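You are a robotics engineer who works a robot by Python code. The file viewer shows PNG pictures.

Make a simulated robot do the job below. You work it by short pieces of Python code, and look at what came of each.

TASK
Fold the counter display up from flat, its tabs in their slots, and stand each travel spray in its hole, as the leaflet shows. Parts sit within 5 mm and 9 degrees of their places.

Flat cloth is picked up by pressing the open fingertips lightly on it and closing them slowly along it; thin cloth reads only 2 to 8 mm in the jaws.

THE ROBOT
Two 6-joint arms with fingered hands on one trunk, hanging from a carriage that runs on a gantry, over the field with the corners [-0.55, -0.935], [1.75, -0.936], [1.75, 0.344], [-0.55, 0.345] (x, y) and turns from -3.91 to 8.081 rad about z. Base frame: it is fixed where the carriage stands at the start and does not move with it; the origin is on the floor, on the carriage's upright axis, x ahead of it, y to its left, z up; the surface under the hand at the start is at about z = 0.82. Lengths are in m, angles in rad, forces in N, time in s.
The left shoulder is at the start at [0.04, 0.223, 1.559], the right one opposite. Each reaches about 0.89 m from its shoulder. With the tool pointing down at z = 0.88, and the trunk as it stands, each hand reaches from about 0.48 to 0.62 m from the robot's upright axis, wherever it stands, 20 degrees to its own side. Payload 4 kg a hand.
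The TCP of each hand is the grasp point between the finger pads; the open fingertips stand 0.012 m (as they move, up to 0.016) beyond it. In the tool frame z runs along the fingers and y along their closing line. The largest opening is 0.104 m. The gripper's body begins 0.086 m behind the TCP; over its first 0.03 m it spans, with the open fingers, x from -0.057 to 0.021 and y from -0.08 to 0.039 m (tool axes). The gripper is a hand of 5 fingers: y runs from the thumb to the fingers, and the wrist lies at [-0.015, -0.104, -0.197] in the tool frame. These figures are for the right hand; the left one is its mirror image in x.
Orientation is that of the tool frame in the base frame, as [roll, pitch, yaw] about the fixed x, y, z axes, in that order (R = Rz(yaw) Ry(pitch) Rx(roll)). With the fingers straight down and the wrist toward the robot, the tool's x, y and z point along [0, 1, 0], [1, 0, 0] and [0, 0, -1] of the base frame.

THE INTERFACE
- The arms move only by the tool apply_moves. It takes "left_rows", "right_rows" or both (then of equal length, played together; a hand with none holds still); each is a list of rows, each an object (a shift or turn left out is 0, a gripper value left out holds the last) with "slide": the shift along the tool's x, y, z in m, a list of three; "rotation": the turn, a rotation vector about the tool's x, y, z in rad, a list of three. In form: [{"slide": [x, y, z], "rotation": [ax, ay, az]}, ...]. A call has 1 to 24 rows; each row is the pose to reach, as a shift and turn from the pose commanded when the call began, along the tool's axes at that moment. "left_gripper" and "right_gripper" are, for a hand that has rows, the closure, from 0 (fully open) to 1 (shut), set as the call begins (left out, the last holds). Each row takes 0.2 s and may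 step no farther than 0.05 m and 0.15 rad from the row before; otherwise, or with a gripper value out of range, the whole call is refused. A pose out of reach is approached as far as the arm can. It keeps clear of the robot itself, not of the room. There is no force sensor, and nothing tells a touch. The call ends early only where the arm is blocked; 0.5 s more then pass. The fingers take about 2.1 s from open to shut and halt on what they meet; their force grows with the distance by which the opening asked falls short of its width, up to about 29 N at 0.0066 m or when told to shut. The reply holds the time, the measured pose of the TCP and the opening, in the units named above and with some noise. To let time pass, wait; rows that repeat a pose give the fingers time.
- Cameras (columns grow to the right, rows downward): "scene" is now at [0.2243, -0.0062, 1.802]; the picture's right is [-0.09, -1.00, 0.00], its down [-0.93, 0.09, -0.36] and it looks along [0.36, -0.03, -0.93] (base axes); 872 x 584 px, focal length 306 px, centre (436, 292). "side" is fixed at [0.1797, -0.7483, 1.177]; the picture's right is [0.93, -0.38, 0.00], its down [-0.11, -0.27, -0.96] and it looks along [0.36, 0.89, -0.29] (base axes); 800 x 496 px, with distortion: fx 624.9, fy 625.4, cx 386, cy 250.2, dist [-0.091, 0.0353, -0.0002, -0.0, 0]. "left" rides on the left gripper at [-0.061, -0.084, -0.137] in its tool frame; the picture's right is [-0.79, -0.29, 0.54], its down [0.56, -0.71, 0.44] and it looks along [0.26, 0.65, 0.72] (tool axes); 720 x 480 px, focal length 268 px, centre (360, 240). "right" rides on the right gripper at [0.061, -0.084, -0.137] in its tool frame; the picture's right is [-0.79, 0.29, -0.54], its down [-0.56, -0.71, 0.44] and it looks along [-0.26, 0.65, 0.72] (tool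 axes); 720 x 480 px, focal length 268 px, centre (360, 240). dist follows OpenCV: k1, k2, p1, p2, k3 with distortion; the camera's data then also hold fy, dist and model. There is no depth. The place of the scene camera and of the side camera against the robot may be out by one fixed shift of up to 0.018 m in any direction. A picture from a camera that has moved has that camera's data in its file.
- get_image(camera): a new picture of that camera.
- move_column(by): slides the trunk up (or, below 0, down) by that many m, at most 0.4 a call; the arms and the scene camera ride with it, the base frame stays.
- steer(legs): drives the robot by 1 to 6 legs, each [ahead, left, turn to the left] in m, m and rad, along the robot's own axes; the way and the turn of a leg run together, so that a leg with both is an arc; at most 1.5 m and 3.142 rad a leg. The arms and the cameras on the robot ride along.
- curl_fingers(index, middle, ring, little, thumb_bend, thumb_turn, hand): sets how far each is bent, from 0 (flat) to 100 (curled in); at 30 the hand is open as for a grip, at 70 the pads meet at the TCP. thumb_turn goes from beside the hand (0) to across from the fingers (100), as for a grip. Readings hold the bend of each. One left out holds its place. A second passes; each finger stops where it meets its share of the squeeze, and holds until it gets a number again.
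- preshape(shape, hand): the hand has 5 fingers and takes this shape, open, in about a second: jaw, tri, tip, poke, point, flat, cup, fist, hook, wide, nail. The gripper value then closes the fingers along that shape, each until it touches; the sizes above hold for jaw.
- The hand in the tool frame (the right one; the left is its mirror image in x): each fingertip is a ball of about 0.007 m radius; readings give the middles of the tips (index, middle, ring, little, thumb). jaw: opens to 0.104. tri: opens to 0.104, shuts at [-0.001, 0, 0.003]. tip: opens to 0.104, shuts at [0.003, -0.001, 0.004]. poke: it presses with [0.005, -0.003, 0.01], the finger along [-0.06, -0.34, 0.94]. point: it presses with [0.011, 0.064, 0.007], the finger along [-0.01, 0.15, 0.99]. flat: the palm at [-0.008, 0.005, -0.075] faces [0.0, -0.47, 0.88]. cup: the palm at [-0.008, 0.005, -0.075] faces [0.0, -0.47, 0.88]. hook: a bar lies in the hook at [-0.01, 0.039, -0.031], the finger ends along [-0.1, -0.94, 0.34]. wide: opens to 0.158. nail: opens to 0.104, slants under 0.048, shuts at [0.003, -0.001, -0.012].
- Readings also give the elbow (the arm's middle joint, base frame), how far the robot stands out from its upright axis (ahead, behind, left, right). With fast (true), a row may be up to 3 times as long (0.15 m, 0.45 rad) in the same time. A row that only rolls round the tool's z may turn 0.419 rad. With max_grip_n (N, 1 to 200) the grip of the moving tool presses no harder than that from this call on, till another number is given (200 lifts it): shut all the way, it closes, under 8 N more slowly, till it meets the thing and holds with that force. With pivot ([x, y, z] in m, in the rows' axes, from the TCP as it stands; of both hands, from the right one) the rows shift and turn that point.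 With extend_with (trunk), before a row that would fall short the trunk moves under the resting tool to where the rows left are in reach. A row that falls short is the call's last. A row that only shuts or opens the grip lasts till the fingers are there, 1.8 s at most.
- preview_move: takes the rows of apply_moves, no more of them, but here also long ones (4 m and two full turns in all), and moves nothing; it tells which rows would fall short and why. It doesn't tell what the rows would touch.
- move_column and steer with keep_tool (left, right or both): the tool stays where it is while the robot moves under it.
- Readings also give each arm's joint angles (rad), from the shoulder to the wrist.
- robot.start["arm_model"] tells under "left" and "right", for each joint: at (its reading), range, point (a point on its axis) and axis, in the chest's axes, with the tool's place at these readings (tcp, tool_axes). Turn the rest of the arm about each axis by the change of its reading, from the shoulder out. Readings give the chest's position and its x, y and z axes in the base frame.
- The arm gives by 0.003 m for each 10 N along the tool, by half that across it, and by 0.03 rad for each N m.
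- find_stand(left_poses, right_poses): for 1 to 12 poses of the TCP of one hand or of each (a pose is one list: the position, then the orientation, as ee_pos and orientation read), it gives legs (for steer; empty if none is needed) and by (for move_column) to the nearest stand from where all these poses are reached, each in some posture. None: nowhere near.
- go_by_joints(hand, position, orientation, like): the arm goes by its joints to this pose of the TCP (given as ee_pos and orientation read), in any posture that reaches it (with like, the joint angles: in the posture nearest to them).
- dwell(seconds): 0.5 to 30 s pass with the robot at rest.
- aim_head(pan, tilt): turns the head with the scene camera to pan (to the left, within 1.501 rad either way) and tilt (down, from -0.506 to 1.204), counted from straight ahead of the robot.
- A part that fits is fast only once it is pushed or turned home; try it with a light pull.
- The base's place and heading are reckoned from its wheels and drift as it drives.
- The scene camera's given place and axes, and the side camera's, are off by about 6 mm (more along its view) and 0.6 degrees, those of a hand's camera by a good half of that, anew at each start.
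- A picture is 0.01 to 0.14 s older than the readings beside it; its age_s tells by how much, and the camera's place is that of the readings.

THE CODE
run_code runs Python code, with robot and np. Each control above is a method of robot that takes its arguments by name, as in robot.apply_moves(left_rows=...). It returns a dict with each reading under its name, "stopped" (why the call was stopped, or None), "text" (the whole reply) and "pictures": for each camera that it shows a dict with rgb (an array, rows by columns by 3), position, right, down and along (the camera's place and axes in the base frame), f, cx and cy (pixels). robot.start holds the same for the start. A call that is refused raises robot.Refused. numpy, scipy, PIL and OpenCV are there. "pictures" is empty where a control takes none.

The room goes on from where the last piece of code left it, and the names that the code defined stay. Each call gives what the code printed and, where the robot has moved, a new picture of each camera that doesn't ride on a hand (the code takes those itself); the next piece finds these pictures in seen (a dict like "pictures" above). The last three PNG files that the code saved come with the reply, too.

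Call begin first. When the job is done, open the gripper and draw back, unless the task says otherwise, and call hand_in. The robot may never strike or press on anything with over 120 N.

Request:
begin()

```text
The code runs in /workdir/runs/start0.
clock: 0.0
left_ee_pos: [0.6059, 0.1493, 1.0118]
left_orientation: [-3.141, -0.001, 1.572]
left_grip_width: 0.1036
left_shape: jaw
left_bend: [30.0, 30.0, 30.0, 30.0, 30.0, 98.0]
left_fingertips: [[-0.0114, 0.0587, 0.0031], [0.0107, 0.0589, 0.0035], [0.0304, 0.0593, 0.0002], [0.0547, 0.0546, -0.0178], [0.0, -0.0588, 0.0024]]
left_joint angles: [0.375, -0.237, 0.0, 1.105, -0.305, -0.85, 0.14]
left_elbow: [0.1896, 0.1421, 1.2609]
right_ee_pos: [0.5062, -0.3311, 1.0584]
right_orientation: [-3.141, 0.001, 1.572]
right_grip_width: 0.1037
right_shape: jaw
right_bend: [30.0, 30.0, 30.0, 30.0, 30.0, 98.0]
right_fingertips: [[0.0104, 0.0582, 0.0032], [-0.0101, 0.0591, 0.0036], [-0.0308, 0.0589, 0.0003], [-0.055, 0.0549, -0.0176], [-0.0006, -0.0589, 0.0021]]
right_joint angles: [0.065, 0.185, 0.0, 1.705, 0.171, -1.121, 0.026]
right_elbow: [0.0903, -0.2856, 1.226]
trunk travel left (down, up): [-0.732, 0.068]
robot x, y, heading: [-0.0012, -0.0021, -0.001]
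stands out: [0.681, 0.094, 0.29, 0.394]
chest position: [0.0002, -0.0003, 1.5593]
chest axes: [[1.0, 0.0, 0.0], [0.0, 1.0, 0.0], [0.0, 0.0, 1.0]]
head pan, tilt: [-0.094, 1.201]
at 0 s; pictures: scene, side
```

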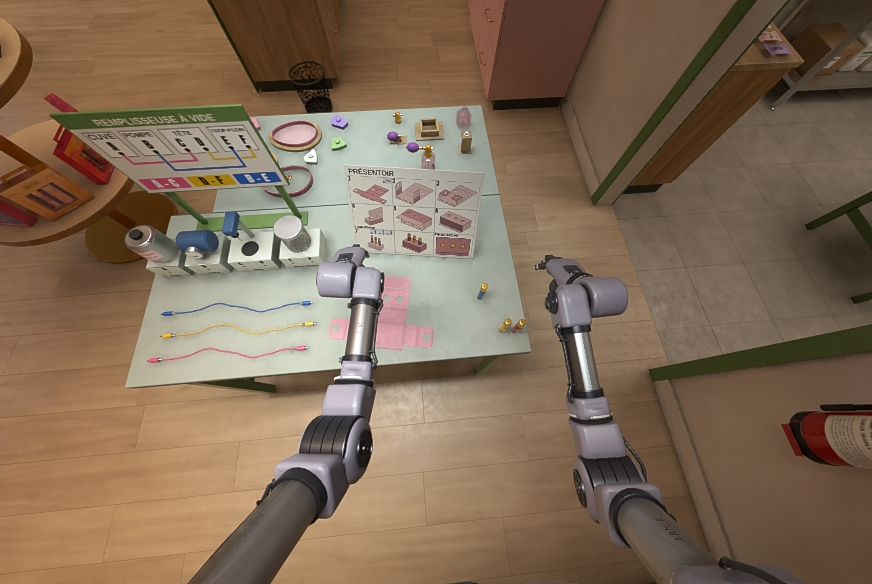

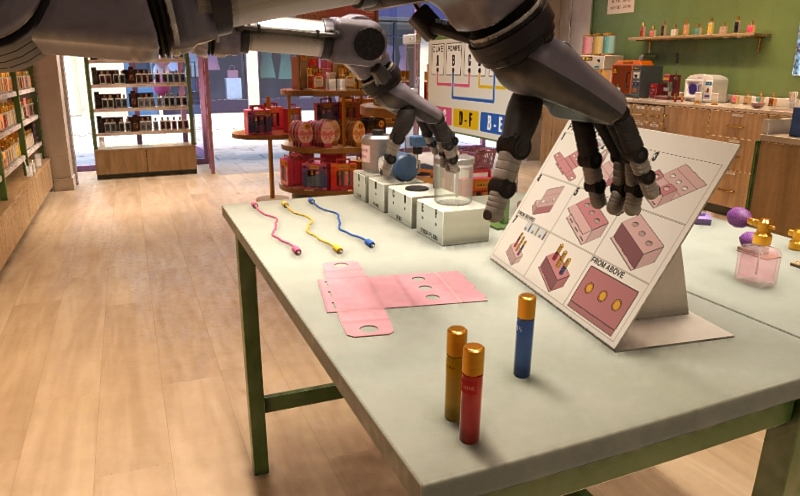

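```python
from PIL import Image
import json
print(robot.start.keys())
print(robot.start['arm_model'])
for c in ['left','right']:
    r = robot.get_image(camera=c)
    p = r['pictures'][c]
    Image.fromarray(p['rgb']).resize((1440,960),Image.LANCZOS).save(f'{c}.png')
    print({k:v for k,v in p.items() if k!='rgb'})
p=robot.start['pictures']['scene']
print({k:v for k,v in p.items() if k!='rgb'})
Image.fromarray(p['rgb'][150:370,310:550]).resize((1200,1100),Image.LANCZOS).save('crop.png')
p=robot.start['pictures']['side']
print({k:v for k,v in p.items() if k!='rgb'})
```

```text
dict_keys(['stopped', 'text', 'clock', 'left_ee_pos', 'left_orientation', 'left_grip_width', 'left_shape', 'left_bend', 'left_fingertips', 'left_joint angles', 'left_elbow', 'right_ee_pos', 'right_orientation', 'right_grip_width', 'right_shape', 'right_bend', 'right_fingertips', 'right_joint angles', 'right_elbow', 'trunk travel left (down, up)', 'robot x, y, heading', 'stands out', 'chest position', 'chest axes', 'head pan, tilt', 'pictures', 'arm_model'])
{'left': {'at': [0.37472, -0.23736, 0.0, 1.10514, -0.30561, -0.84998, 0.14032], 'range': [[-1.15192, 2.96706], [-0.40143, 2.56563], [0.0, 0.0], [0.03491, 2.51327], [-2.86234, 2.86234], [-2.00713, 2.00713], [-3.00197, 3.00197]], 'point': [[0.04, 0.1524, 0.0], [0.04, 0.223, 0.0], [0.0767, 0.1987, -0.0934], [0.1906, 0.1421, -0.3002], [0.2856, 0.1253, -0.3374], [0.5008, 0.1651, -0.3488], [0.5339, 0.165, -0.3927]], 'axis': [[0.0, -1.0, 0.0], [0.9306, 0.0, 0.3661], [0.0, 0.0, 0.0], [-0.0861, -0.972, 0.2188], [-0.9913, 0.1056, 0.0791], [-0.1122, -0.9901, -0.084], [-0.6021, 0.0004, 0.7984]], 'slides': [False, False, False, False, False, False, False], 'tcp': [0.6053, 0.15, -0.546], 'tool_axes': [[0.0005, 1.0, -0.0002], [1.0, -0.0005, 0.0003], [0.0003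, -0.0002, -1.0]]}, 'right': {'at': [0.06423, 0.18413, 0.0, 1.70466, 0.17069, -1.12085, 0.02688], 'range': [[-1.15192, 2.96706], [-0.40143, 2.56563], [0.0, 0.0], [0.03491, 2.51327], [-2.86234, 2.86234], [-2.00713, 2.00713], [-3.00197, 3.00197]], 'point': [[0.04, -0.1523, 0.0], [0.04, -0.223, 0.0], [0.0465, -0.2419, -0.1013], [0.0919, -0.286, -0.3357], [0.1948, -0.2891, -0.3456], [0.4021, -0.3465, -0.3037], [0.4352, -0.3465, -0.3477]], 'axis': [[0.0, -1.0, 0.0], [-0.9979, 0.0, -0.0642], [0.0, 0.0, 0.0], [-0.0117, -0.9831, 0.1827], [0.9806, 0.0244, 0.1945], [0.0216, -0.9996, 0.0164], [0.6018, -0.0001, -0.7986]], 'slides': [False, False, False, False, False, False, False], 'tcp': [0.5065, -0.3315, -0.501], 'tool_axes': [[-0.0001, 1.0, -0.0002], [1.0, 0.0001, 0.0], [0.0, -0.0002, -1.0]]}}
{'position': array([0.5212, 0.0882, 1.1492]), 'right': array([-0.2889, -0.7885, -0.5429]), 'down': array([-0.7043,  0.5591, -0.4375]), 'along': array([ 0.6485,  0.256 , -0.7168]), 'f': 267.7, 'cx': 360.0, 'cy': 240.0, 'age_s': 0.042}
{'position': array([ 0.4222, -0.2702,  1.1945]), 'right': array([ 0.2884, -0.7881,  0.5437]), 'down': array([-0.7061, -0.5586, -0.4352]), 'along': array([ 0.6468, -0.2584, -0.7176]), 'f': 267.7, 'cx': 360.0, 'cy': 240.0, 'age_s': 0.037}
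{'position': array([ 0.2243, -0.0062,  1.802 ]), 'right': array([-0.0948, -0.9955,  0.    ]), 'down': array([-0.9278,  0.0883, -0.3624]), 'along': array([ 0.3607, -0.0343, -0.932 ]), 'f': 306.1, 'cx': 436.0, 'cy': 292.0, 'age_s': 0.025}
{'position': array([ 0.1797, -0.7483,  1.177 ]), 'right': array([ 0.9257, -0.3782,  0.    ]), 'down': array([-0.1089, -0.2665, -0.9577]), 'along': array([ 0.3622,  0.8865, -0.2879]), 'f': 624.9, 'cx': 386.0, 'cy': 250.2, 'fy': 625.4, 'dist': array([-0.091 ,  0.0353, -0.0002, -0.    ,  0.    ]), 'model': 'radial', 'age_s': 0.078}
at 0 s; pictures: left.png, right.png, crop.png
```

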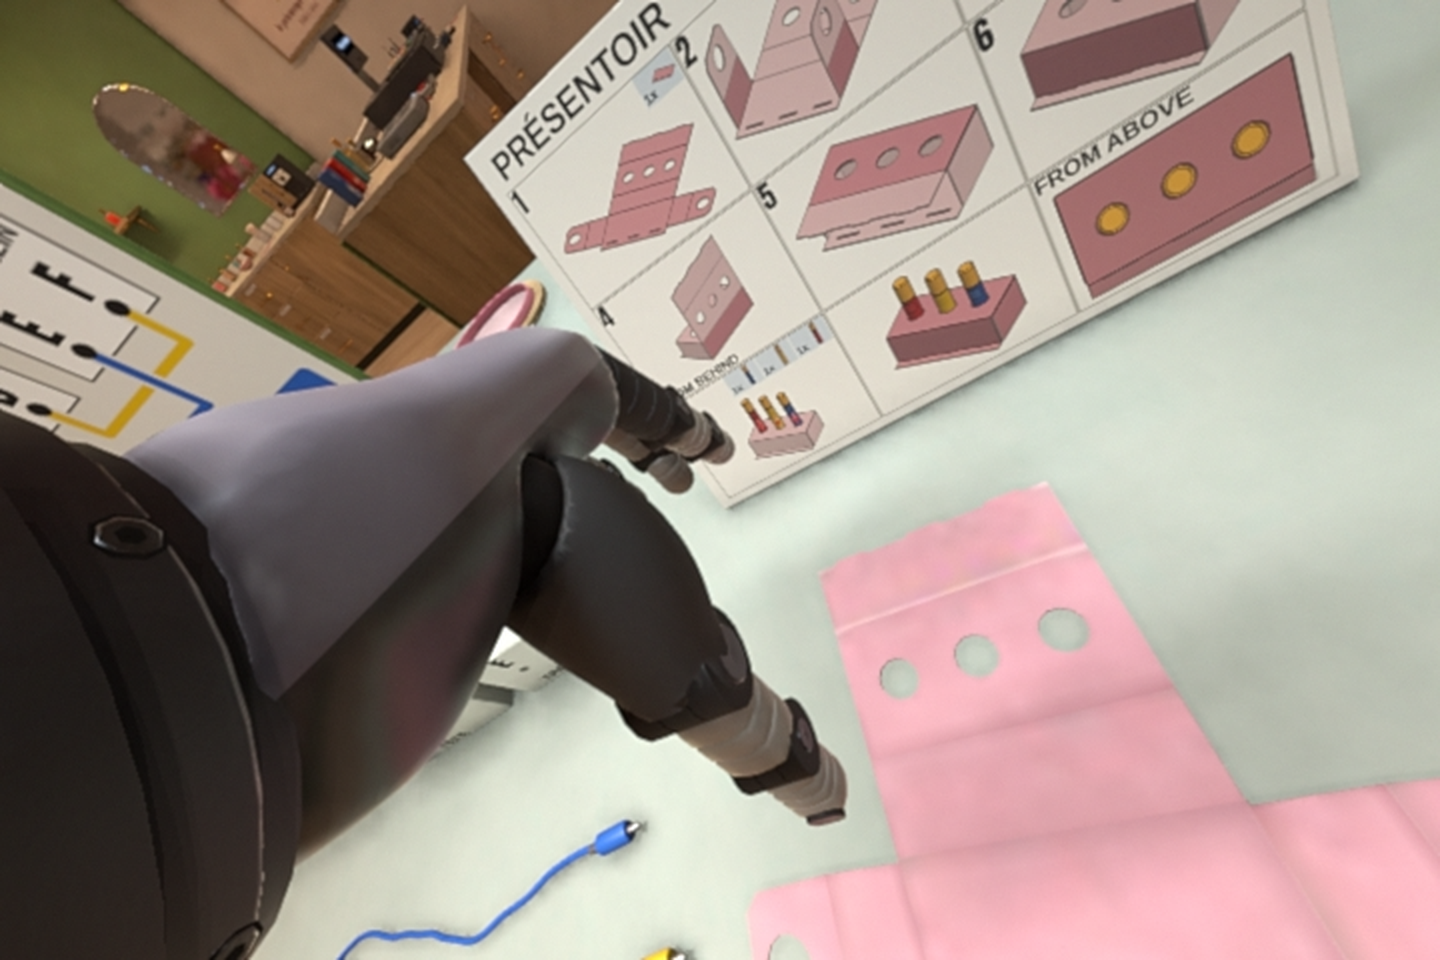

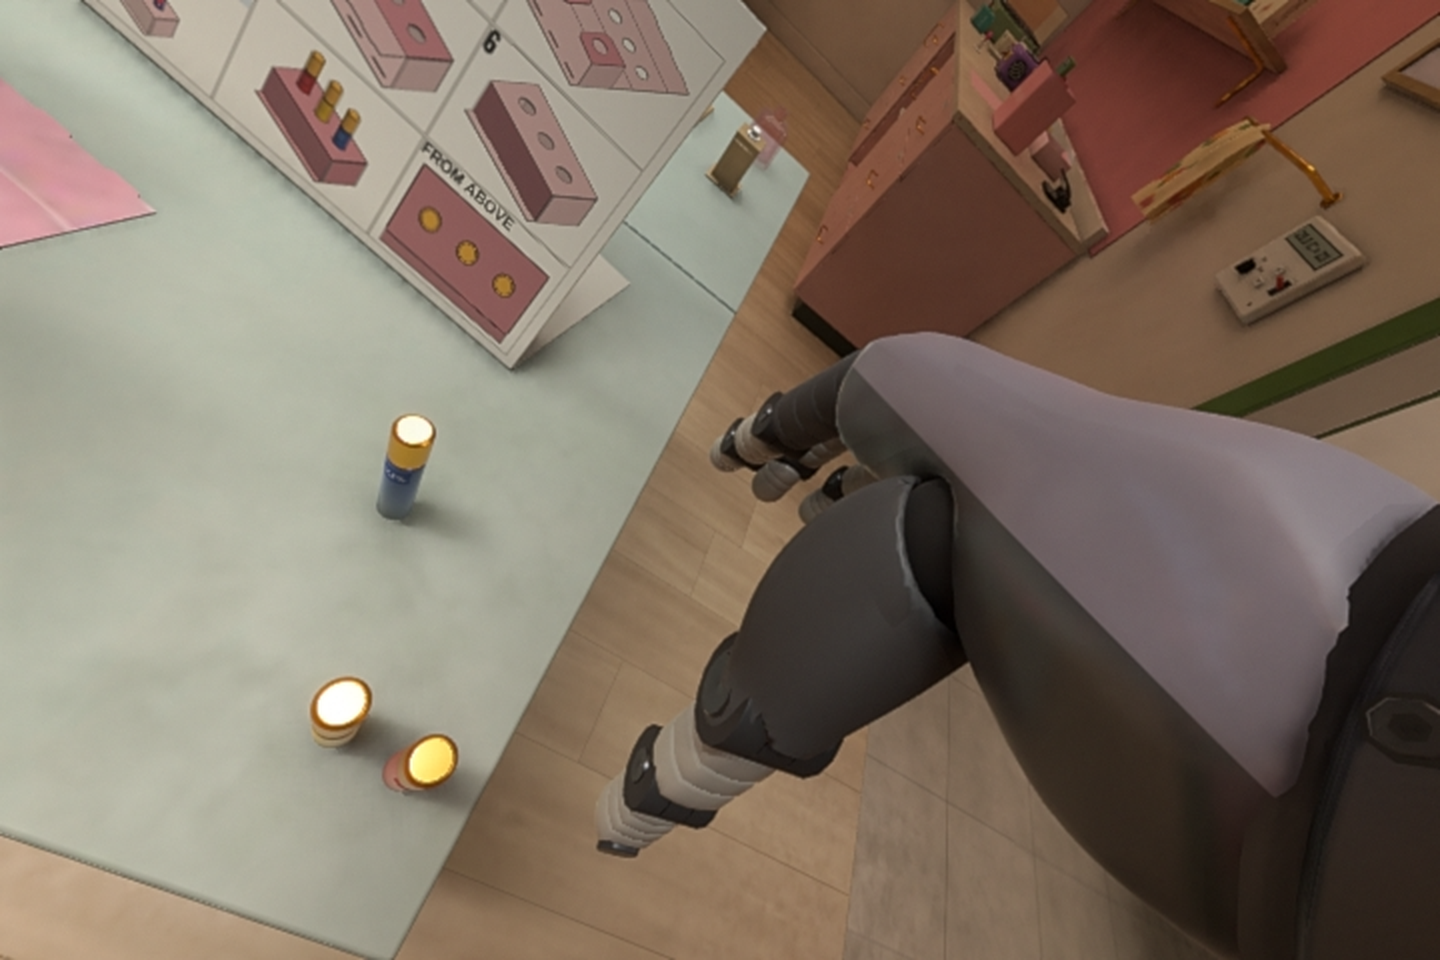

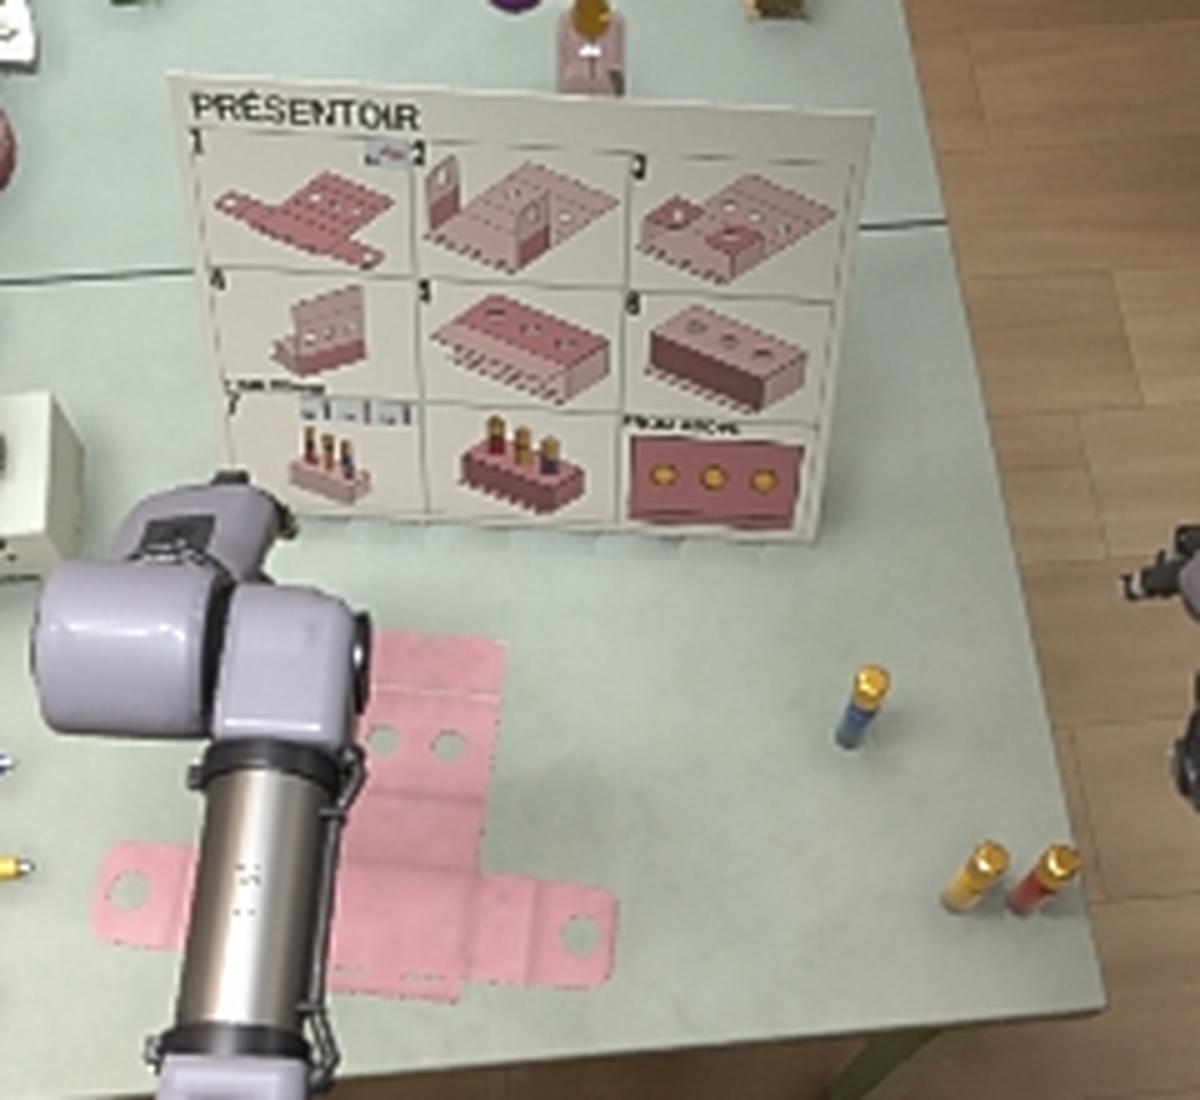

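```python
lib = r'''
import numpy as np, cv2, time
from PIL import Image, ImageDraw
from scipy.spatial.transform import Rotation as Rot, Slerp
np.set_printoptions(precision=4, suppress=True, linewidth=160)
def rpy2R(o): return Rot.from_euler('xyz', o).as_matrix()
def R2rpy(R): return Rot.from_matrix(R).as_euler('xyz')
def rv(v): return Rot.from_rotvec(np.array(v,float)).as_matrix()
def Rx(d): return rv([np.radians(d),0,0])
def Ry(d): return rv([0,np.radians(d),0])
def Rz(d): return rv([0,0,np.radians(d)])
def unit(v): v=np.array(v,float); return v/np.linalg.norm(v)
def A(*a): return np.array(a,float)
def camR(p):
    M=np.array([p['right'],p['down'],p['along']]).T
    u,s,vt=np.linalg.svd(M); return u@vt
def ray(p,u,v):
    fx=p['f']; fy=p.get('fy',fx)
    if 'dist' in p:
        K=np.array([[fx,0,p['cx']],[0,fy,p['cy']],[0,0,1]])
        x,y=cv2.undistortPoints(np.array([[[u,v]]],float),K,np.array(p['dist']))[0,0]
    else: x=(u-p['cx'])/fx; y=(v-p['cy'])/fy
    return unit(camR(p)@A(x,y,1))
def onz(p,u,v,z):
    d=ray(p,u,v); o=np.array(p['position']); return o+d*(z-o[2])/d[2]
def proj(p,X):
    X=np.atleast_2d(np.array(X,float)); c=(X-np.array(p['position']))@camR(p)
    x=c[:,0]/c[:,2]; y=c[:,1]/c[:,2]
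    if 'dist' in p:
        k1,k2,p1,p2,k3=p['dist']; r2=x*x+y*y; f=1+k1*r2+k2*r2*r2+k3*r2**3
        x,y=x*f+2*p1*x*y+p2*(r2+2*x*x), y*f+p1*(r2+2*y*y)+2*p2*x*y
    return np.stack([x*p['f']+p['cx'],y*p.get('fy',p['f'])+p['cy']],1)
def tri(obs):
    M=np.zeros((3,3)); b=np.zeros(3); L=[]
    for p,u,v in obs:
        d=ray(p,u,v); P=np.eye(3)-np.outer(d,d); M+=P; b+=P@np.array(p['position']); L.append((P,np.array(p['position'])))
    X=np.linalg.solve(M,b); return X,[float(np.linalg.norm(P@(X-o))) for P,o in L]
def rectify(p,o,ex,ey,w,h,res=0.0005):
    nu=int(w/res); nv=int(h/res)
    U,V=np.meshgrid(np.arange(nu)*res,np.arange(nv)*res)
    X=np.array(o)[None]+U.reshape(-1,1)*np.array(ex)[None]+V.reshape(-1,1)*np.array(ey)[None]
    uv=proj(p,X).astype(np.float32)
    beh=((X-np.array(p['position']))@np.array(p['along']))<0.01
    uv[beh]=-100
    return cv2.remap(np.ascontiguousarray(p['rgb']),uv[:,0].reshape(nv,nu),uv[:,1].reshape(nv,nu),cv2.INTER_CUBIC)
def crop(p,x0,y0,x1,y1,s,name=None):
    im=Image.fromarray(p['rgb'][y0:y1,x0:x1]).resize((int((x1-x0)*s),int((y1-y0)*s)),Image.BICUBIC)
    if name: im.save(name)
    return im
'''
open('lib.py','w').write(lib)
exec(lib)
S={}  # last reading
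CMD={}
def upd(r):
    S.update({k:v for k,v in r.items() if k!='pictures'}); return r
def meas(h): return np.array(S[h+'_ee_pos']), rpy2R(S[h+'_orientation'])
def sync(h=None):
    for k in ([h] if h else ['left','right']): CMD[k]=meas(k)
upd(robot.start); sync()
def pic(c):
    r=robot.get_image(camera=c); upd(r); return r['pictures'][c]
sc=robot.start['pictures']['scene']; sd=robot.start['pictures']['side']
print(robot.start['text'])
for n,a,b in [('table corner',(531,352),(424,488)),('leaf BR',(473.5,258.5),(615,349)),('leaf TR',(485,173),(740,144)),('blank far right',(411,278.5),(487,301)),('blue top',(484,286),(526,296)),('yellow top',(508,321.5),(457,329)),('red top',(522,322),(473,347)),('hole R',(426,337),(369,328))]:
    print(n,tri([(sc,*a),(sd,*b)]))
for n,a in [('leafBL',(354,252))]: print(n,onz(sc,*a,0.82))
```

```text
clock: 0.0
left_ee_pos: [0.6059, 0.1493, 1.0118]
left_orientation: [-3.141, -0.001, 1.572]
left_grip_width: 0.1036
left_shape: jaw
left_bend: [30.0, 30.0, 30.0, 30.0, 30.0, 98.0]
left_fingertips: [[-0.0114, 0.0587, 0.0031], [0.0107, 0.0589, 0.0035], [0.0304, 0.0593, 0.0002], [0.0547, 0.0546, -0.0178], [0.0, -0.0588, 0.0024]]
left_joint angles: [0.375, -0.237, 0.0, 1.105, -0.305, -0.85, 0.14]
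left_elbow: [0.1896, 0.1421, 1.2609]
right_ee_pos: [0.5062, -0.3311, 1.0584]
right_orientation: [-3.141, 0.001, 1.572]
right_grip_width: 0.1037
right_shape: jaw
right_bend: [30.0, 30.0, 30.0, 30.0, 30.0, 98.0]
right_fingertips: [[0.0104, 0.0582, 0.0032], [-0.0101, 0.0591, 0.0036], [-0.0308, 0.0589, 0.0003], [-0.055, 0.0549, -0.0176], [-0.0006, -0.0589, 0.0021]]
right_joint angles: [0.065, 0.185, 0.0, 1.705, 0.171, -1.121, 0.026]
right_elbow: [0.0903, -0.2856, 1.226]
trunk travel left (down, up): [-0.732, 0.068]
robot x, y, heading: [-0.0012, -0.0021, -0.001]
stands out: [0.681, 0.094, 0.29, 0.394]
chest position: [0.0002, -0.0003, 1.5593]
chest axes: [[1.0, 0.0, 0.0], [0.0, 1.0, 0.0], [0.0, 0.0, 1.0]]
head pan, tilt: [-0.094, 1.201]
table corner (array([ 0.379 , -0.3296,  0.8153]), [0.007901042543773325, 0.007901042543773395])
leaf BR (array([ 0.7215, -0.19  ,  0.8258]), [0.004203248726959659, 0.004203248726959616])
leaf TR (array([ 0.8667, -0.2146,  1.0854]), [0.002445866369333464, 0.0024458663693335513])
blank far right (array([0.6683, 0.0386, 0.8178]), [0.00407349222531149, 0.0040734922253114975])
blue top (array([ 0.5755, -0.1915,  0.9207]), [0.004437948742840178, 0.004437948742840269])
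yellow top (array([ 0.4561, -0.245 ,  0.9221]), [0.00532740199527973, 0.00532740199527966])
red top (array([ 0.4507, -0.2864,  0.9217]), [0.00530700885147943, 0.005307008851479292])
hole R (array([0.4558, 0.0036, 0.822 ]), [0.005291385387734384, 0.005291385387734219])
leafBL [0.7875 0.2389 0.82  ]
at 0 s; pictures: none, as the robot has not moved
```

```python
lib2 = r'''
S={} if 'S' not in globals() else S
CMD={} if 'CMD' not in globals() else CMD
def upd(r):
    S.update({k:v for k,v in r.items() if k!='pictures'}); return r
def meas(h): return np.array(S[h+'_ee_pos']), rpy2R(S[h+'_orientation'])
def sync(h=None):
    for k in ([h] if h else ['left','right']): CMD[k]=meas(k)
PICS=[] if 'PICS' not in globals() else PICS
def pic(c):
    r=robot.get_image(camera=c); upd(r); p=r['pictures'][c]; p=dict(p); p['cam']=c
    p['S']={k:v for k,v in S.items() if k!='text'}; PICS.append(p); p['id']=len(PICS)-1; return p
def ang(R1,R2): return np.linalg.norm(Rot.from_matrix(R1.T@R2).as_rotvec())
def interp(a,b,t):
    return a[0]+(b[0]-a[0])*t, a[1]@rv(Rot.from_matrix(a[1].T@b[1]).as_rotvec()*t)
def rows_of(h,poses):
    p0,R0=CMD[h]
    return [{'slide':[float(x) for x in R0.T@(p-p0)],'rotation':[float(x) for x in Rot.from_matrix(R0.T@R).as_rotvec()]} for p,R in poses]
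def err(h):
    p,R=meas(h); return (p-CMD[h][0])*1000, np.degrees(Rot.from_matrix(R@CMD[h][1].T).as_rotvec())
def play(paths,quiet=False,**kw):
    n=len(next(iter(paths.values()))); i=0; ok=True
    while i<n:
        ch={h:P[i:i+24] for h,P in paths.items()}
        r=upd(robot.apply_moves(**{h+'_rows':rows_of(h,P) for h,P in ch.items()},**kw))
        for h,P in ch.items(): CMD[h]=(np.array(P[-1][0]),np.array(P[-1][1]))
        if r['stopped']:
            print('STOPPED',r['stopped']); ok=False
            for h in ch: print(h,'err',*err(h)); sync(h)
            break
        extra=[l for l in r['text'].split('\n') if not any(l.startswith(k) for k in r.keys())]
        if extra and not quiet: print('NOTE',extra)
        i+=24
    if not quiet:
        for h in paths: e=err(h); print(h,'at',meas(h)[0],'err mm',np.round(e[0],1),'deg',np.round(e[1],1),'w',S[h+'_grip_width'],'t',S['clock'])
    return ok
def full(h,t):
    if isinstance(t,tuple): return (np.array(t[0] if t[0] is not None else CMD[h][0],float), t[1] if t[1] is not None else CMD[h][1])
    return (np.array(t,float),CMD[h][1])
def go(left=None,right=None,step=0.025,astep=0.1,hold=0,quiet=False,**kw):
    T={h:full(h,t) for h,t in (('left',left),('right',right)) if t is not None}
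    n=1
    for h,t in T.items(): n=max(n,int(np.ceil(np.linalg.norm(t[0]-CMD[h][0])/step-1e-6)),int(np.ceil(ang(t[1],CMD[h][1])/astep-1e-6)))
    return play({h:[interp(CMD[h],t,(i+1)/n) for i in range(n)]+[t]*hold for h,t in T.items()},quiet=quiet,**kw)
def prev(h,*poses):
    r=robot.preview_move(**{h+'_rows':rows_of(h,[full(h,t) for t in poses])}); return r['text']
R0=np.array([[0,1,0],[1,0,0],[0,0,-1.]]).T
def save(p,name,s=2):
    im=Image.fromarray(p['rgb']); im.resize((int(im.width*s),int(im.height*s)),Image.BICUBIC).save(name)
'''
open('lib2.py','w').write(lib2); exec(lib2)
print(prev('left',(A(0.64,0.17,1.13),Ry(-18)@R0)))
go(left=A(0.60,0.15,1.09))
go(left=(A(0.64,0.17,1.13),Ry(-18)@R0))
p=pic('left'); save(p,'left.png')
BR=A(0.7215,-0.19,0.8258);TR=A(0.8667,-0.2146,1.0854);BL=A(0.7875,0.2389,0.8258)
ex=unit(BR-BL); ey=unit(BR-TR); TL=BL+TR-BR
Image.fromarray(rectify(p,TL-0.02*ex-0.02*ey,ex,ey,0.48,0.34,0.0003)).save('leaf.png')
```

```text
left hand would fall short: row 1 (row 1: the arm would meet the robot's body; short by 0.12 m and 0.297 rad; the last pose is in reach with the trunk moved by -0.25 m; with extend_with the robot looks for a place from which the rows are in reach)
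left fingertips at the last pose, as now bent (base frame): [[0.695, 0.16, 1.146], [0.697, 0.181, 1.146], [0.696, 0.202, 1.149], [0.686, 0.226, 1.165], [0.584, 0.171, 1.111]]
left at [0.6052 0.1496 1.0169] err mm [  5.2  -0.4 -73.1] deg [0. 0. 0.] w 0.1036 t 0.7
left at [0.6067 0.1512 1.0188] err mm [ -33.3  -18.8 -111.2] deg [-0.  17.  -0.1] w 0.1036 t 1.4
at 1 s; pictures: scene, side, left.png, leaf.png
```

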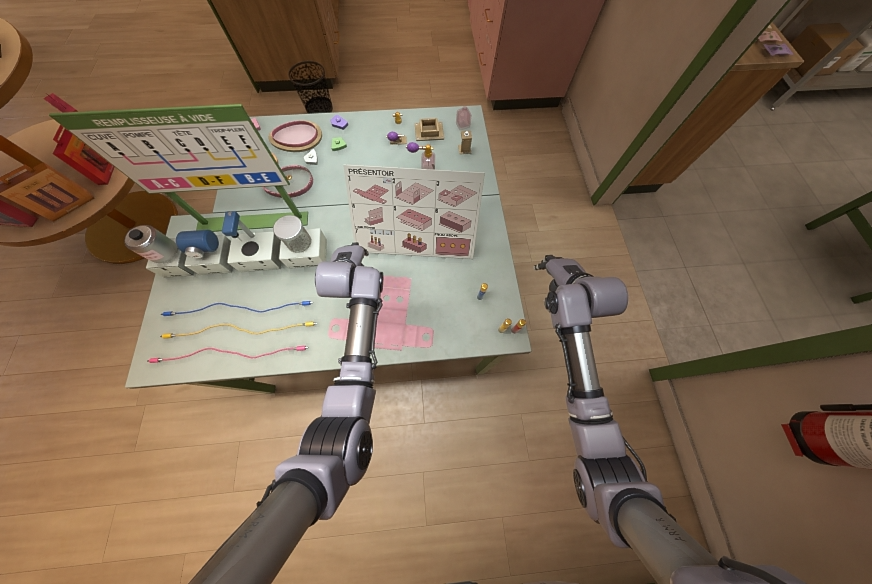

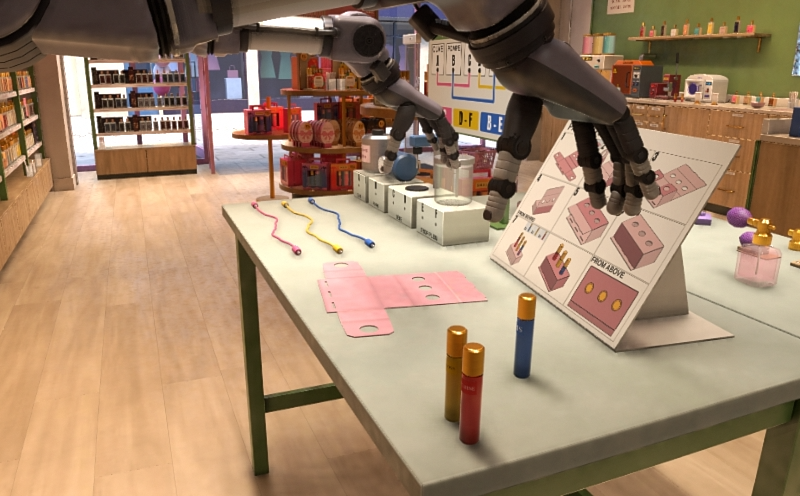

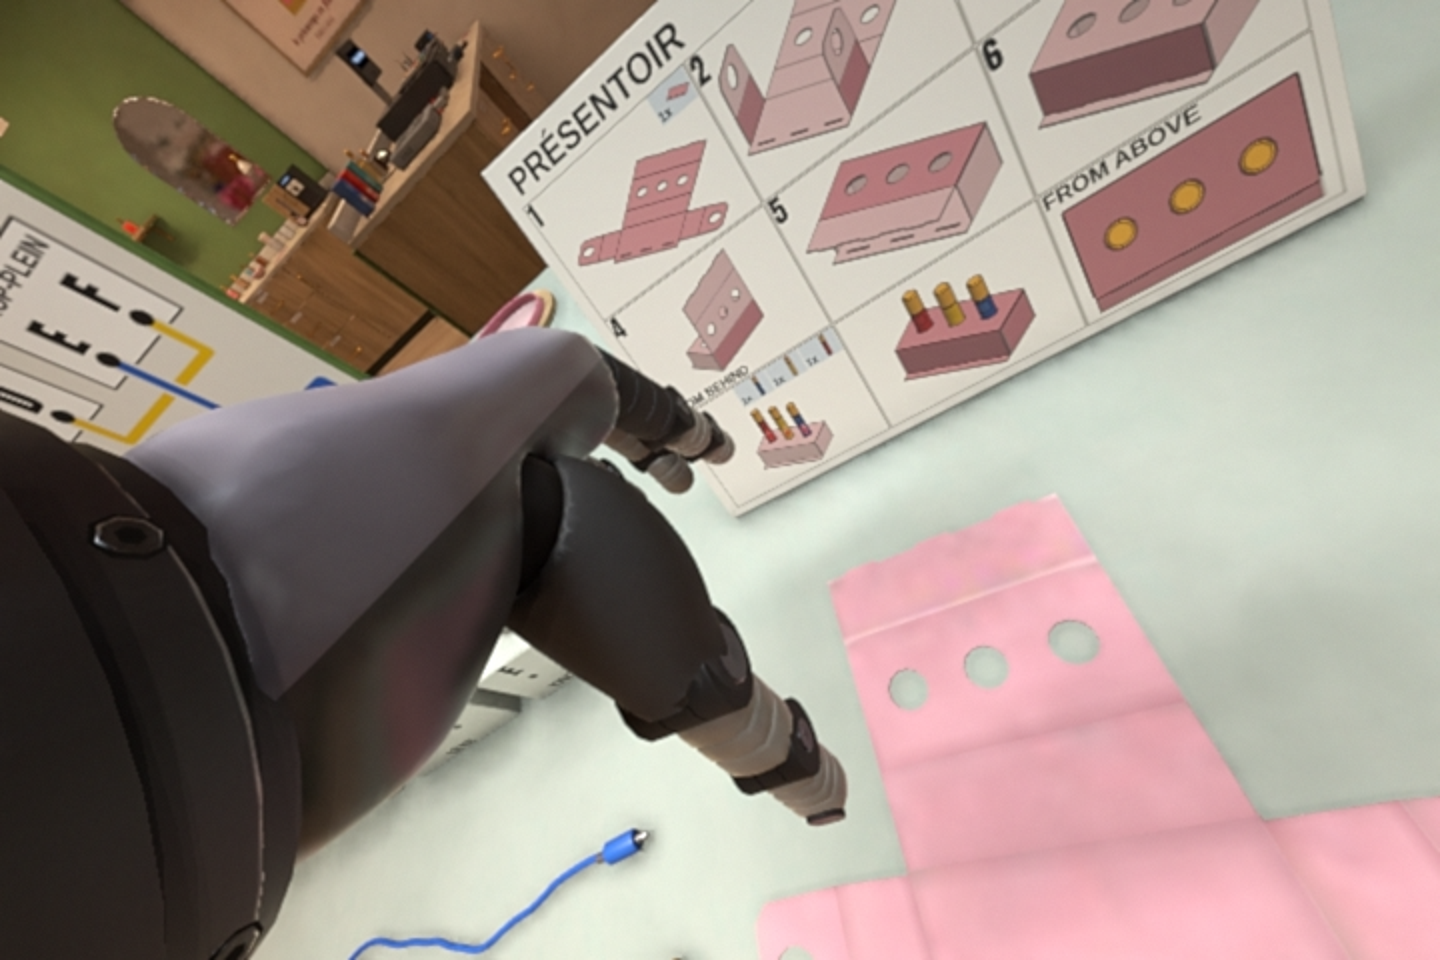

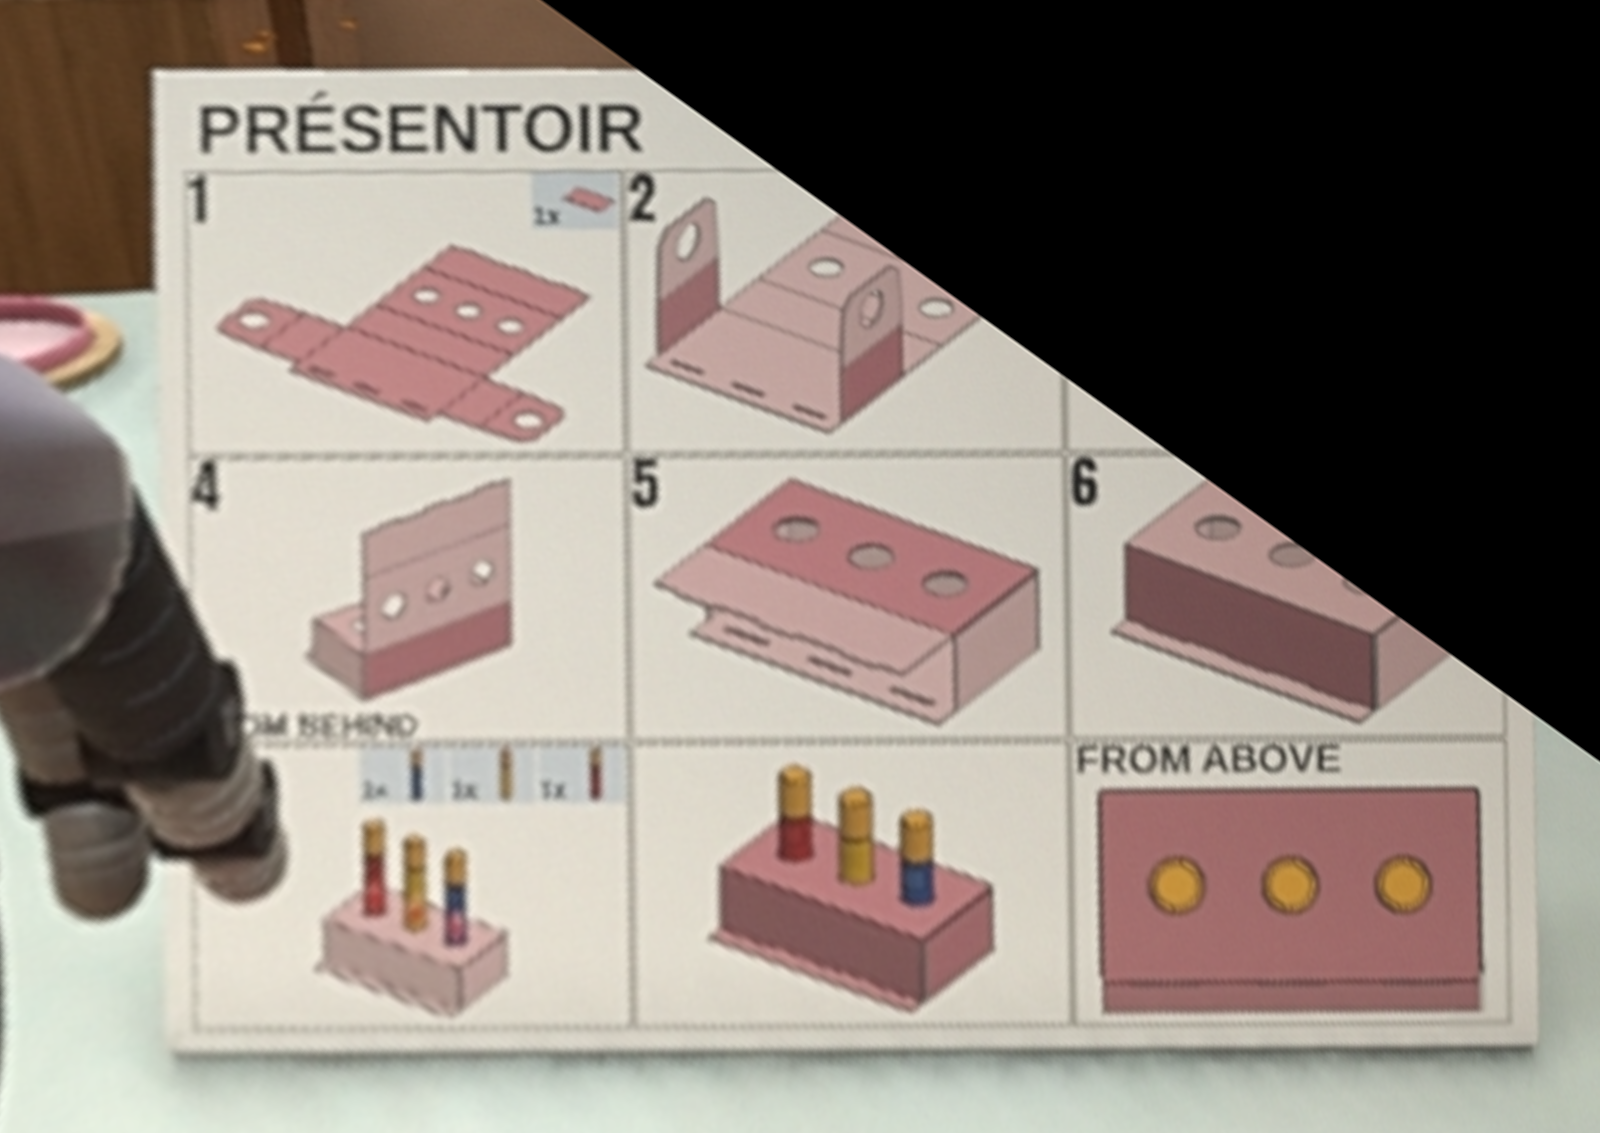

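```python
print({k:v for k,v in S.items() if k not in robot.start})
sync()
lib3 = r'''
AM=robot.start['arm_model']
def fk(h,q,pts=False):
    m=AM[h]; T=np.eye(4); P=[]; AX=[]
    for i in range(7):
        ax=np.array(m['axis'][i]); pt=np.array(m['point'][i])
        P.append(T[:3,:3]@pt+T[:3,3]); 
        if np.linalg.norm(ax)<0.5: AX.append(np.zeros(3)); continue
        ax=unit(ax); AX.append(T[:3,:3]@ax)
        R=rv(ax*(q[i]-m['at'][i])); Ti=np.eye(4); Ti[:3,:3]=R; Ti[:3,3]=pt-R@pt; T=T@Ti
    p=T[:3,:3]@np.array(m['tcp'])+T[:3,3]; R=T[:3,:3]@np.array(m['tool_axes']).T
    return (p,R,np.array(P),np.array(AX)) if pts else (p,R)
def chest(): return np.array(S['chest position']), np.array(S['chest axes']).T
def ik(h,p,R,q0=None,ch=None,it=60):
    cp,cR=ch if ch is not None else chest()
    p=cR.T@(np.array(p)-cp); R=cR.T@R
    q=np.array(q0 if q0 is not None else S[h+'_joint angles'],float); rg=np.array(AM[h]['range'])
    for k in range(it):
        pp,RR,P,AX=fk(h,q,True)
        e=np.r_[p-pp,0.3*Rot.from_matrix(R@RR.T).as_rotvec()]
        if np.linalg.norm(e)<2e-4: break
        J=np.vstack([np.cross(AX,pp-P).T,0.3*AX.T])
        dq=J.T@np.linalg.solve(J@J.T+1e-4*np.eye(6),e)
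        dq*=min(1,0.3/np.abs(dq).max()); q=np.clip(q+dq,rg[:,0],rg[:,1])
    return q,np.linalg.norm(e),P@cR.T+cp
'''
open('lib3.py','w').write(lib3); exec(lib3)
for h in ['left','right']:
    print(fk(h,S[h+'_joint angles'])[0]+chest()[0],meas(h)[0],S[h+'_joint angles'],S[h+'_elbow'])
r=robot.apply_moves(left_rows=[{'slide':[0,0,-0.02]}]); upd(r); print(r['text']); print(r.keys()); sync()
```

```text
{'left hand out of reach, approached as far as the arm can': "row 1 (row 1: the arm would meet the robot's body; short by 0.012 m and 0.052 rad)", "left joints allow a turn about the tool's z of": [1.396, 0.0], 'taken': ''}
[0.6074 0.1512 1.0188] [0.6067 0.1512 1.0188] [0.368, -0.237, 0.0, 1.129, -0.302, -0.85, 0.133] [0.1914, 0.144, 1.259]
[ 0.5072 -0.3322  1.0589] [ 0.5064 -0.3311  1.0585] [0.065, 0.185, 0.0, 1.705, 0.171, -1.121, 0.026] [0.0903, -0.2856, 1.226]
clock: 1.6
left_ee_pos: [0.6066, 0.1512, 1.0187]
left_orientation: [3.124, 0.001, 1.569]
left_grip_width: 0.1036
left_shape: jaw
left_bend: [30.0, 30.0, 30.0, 30.0, 30.0, 98.0]
left_fingertips: [[-0.0114, 0.0587, 0.0031], [0.0107, 0.0589, 0.0035], [0.0304, 0.0593, 0.0002], [0.0547, 0.0546, -0.0178], [0.0, -0.0588, 0.0024]]
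left_joint angles: [0.368, -0.237, 0.0, 1.129, -0.302, -0.85, 0.134]
left_elbow: [0.1914, 0.144, 1.259]
left hand out of reach, approached as far as the arm can: row 1 (row 1: the arm would meet the robot's body; short by 0.019 m and 0.0 rad)
right_ee_pos: [0.5062, -0.3311, 1.0584]
right_orientation: [-3.141, 0.001, 1.572]
right_grip_width: 0.1037
right_shape: jaw
right_bend: [30.0, 30.0, 30.0, 30.0, 30.0, 98.0]
right_fingertips: [[0.0104, 0.0582, 0.0032], [-0.0101, 0.0591, 0.0036], [-0.0308, 0.0589, 0.0003], [-0.055, 0.0549, -0.0176], [-0.0006, -0.0589, 0.0021]]
right_joint angles: [0.065, 0.185, 0.0, 1.705, 0.171, -1.121, 0.026]
right_elbow: [0.0903, -0.2856, 1.226]
left joints allow a turn about the tool's z of: [1.396, 0.0]
trunk travel left (down, up): [-0.732, 0.068]
robot x, y, heading: [-0.0012, -0.0021, -0.001]
stands out: [0.683, 0.094, 0.29, 0.394]
chest position: [0.0002, -0.0003, 1.5593]
chest axes: [[1.0, 0.0, 0.0], [0.0, 1.0, 0.0], [0.0, 0.0, 1.0]]
head pan, tilt: [-0.094, 1.201]
dict_keys(['stopped', 'text', 'clock', 'left_ee_pos', 'left_orientation', 'left_grip_width', 'left_shape', 'left_bend', 'left_fingertips', 'left_joint angles', 'left_elbow', 'left hand out of reach, approached as far as the arm can', 'right_ee_pos', 'right_orientation', 'right_grip_width', 'right_shape', 'right_bend', 'right_fingertips', 'right_joint angles', 'right_elbow', "left joints allow a turn about the tool's z of", 'trunk travel left (down, up)', 'robot x, y, heading', 'stands out', 'chest position', 'chest axes', 'head pan, tilt', 'pictures'])
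at 2 s; pictures: scene, side
```

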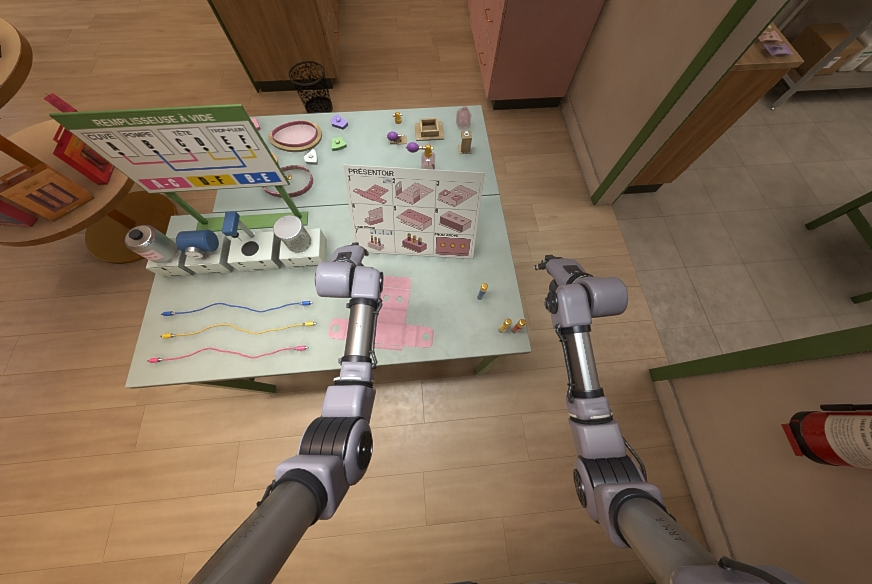

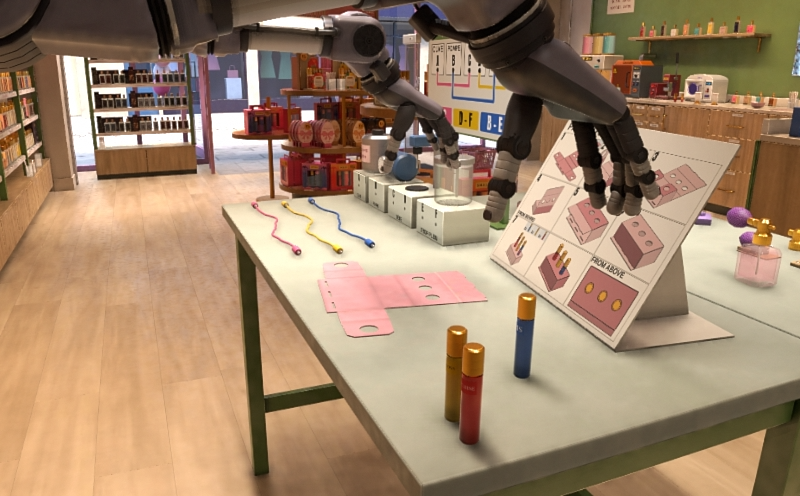

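```python
lib4=r'''
def play(paths,quiet=False,**kw):
    n=len(next(iter(paths.values()))); i=0; ok=True
    while i<n:
        ch={h:P[i:i+24] for h,P in paths.items()}
        r=upd(robot.apply_moves(**{h+'_rows':rows_of(h,P) for h,P in ch.items()},**kw))
        for h,P in ch.items(): CMD[h]=(np.array(P[-1][0]),np.array(P[-1][1]))
        extra={k:v for k,v in r.items() if k not in robot.start and 'joints allow' not in k and k!='taken'}
        if extra: print('NOTE',extra)
        if r['stopped'] or any('out of reach' in k for k in r):
            print('STOPPED',r['stopped']); ok=False
            for h in ch: print(h,'err',*err(h)); sync(h)
            break
        i+=24
    if not quiet:
        for h in paths: e=err(h); print(h,'at',meas(h)[0],'err mm',np.round(e[0],1),'deg',np.round(e[1],1),'w',S[h+'_grip_width'],'t',S['clock'])
    return ok
'''
open('lib4.py','w').write(lib4); exec(lib4)
T=(A(0.62,0.24,1.13),Rz(-15)@Ry(-18)@R0)
print(ik('left',*T)[:2]); print(prev('left',A(0.60,0.25,1.06),T))
go(left=A(0.60,0.25,1.06))
go(left=T)
p=pic('left'); save(p,'left.png')
Image.fromarray(rectify(p,TL-0.02*ex-0.02*ey,ex,ey,0.48,0.34,0.0003)).save('leaf.png')
```

```text
(array([ 0.2682,  0.0355,  0.    ,  1.6112,  0.2978, -0.9521, -0.3058]), np.float64(3.2814147907335815e-06))
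every row is in reach
left fingertips at the last pose, as now bent (base frame): [[0.672, 0.214, 1.147], [0.678, 0.234, 1.146], [0.682, 0.254, 1.15], [0.68, 0.28, 1.166], [0.567, 0.253, 1.112]]
left at [0.6008 0.2475 1.0632] err mm [ 0.8 -2.5  3.2] deg [-0.1 -0.1  0.2] w 0.1036 t 3.1
left at [0.6212 0.2395 1.1313] err mm [ 1.2 -0.5  1.3] deg [ 0.4 -0.2  0.1] w 0.1038 t 4.2
at 4 s; pictures: scene, side, left.png, leaf.png
```

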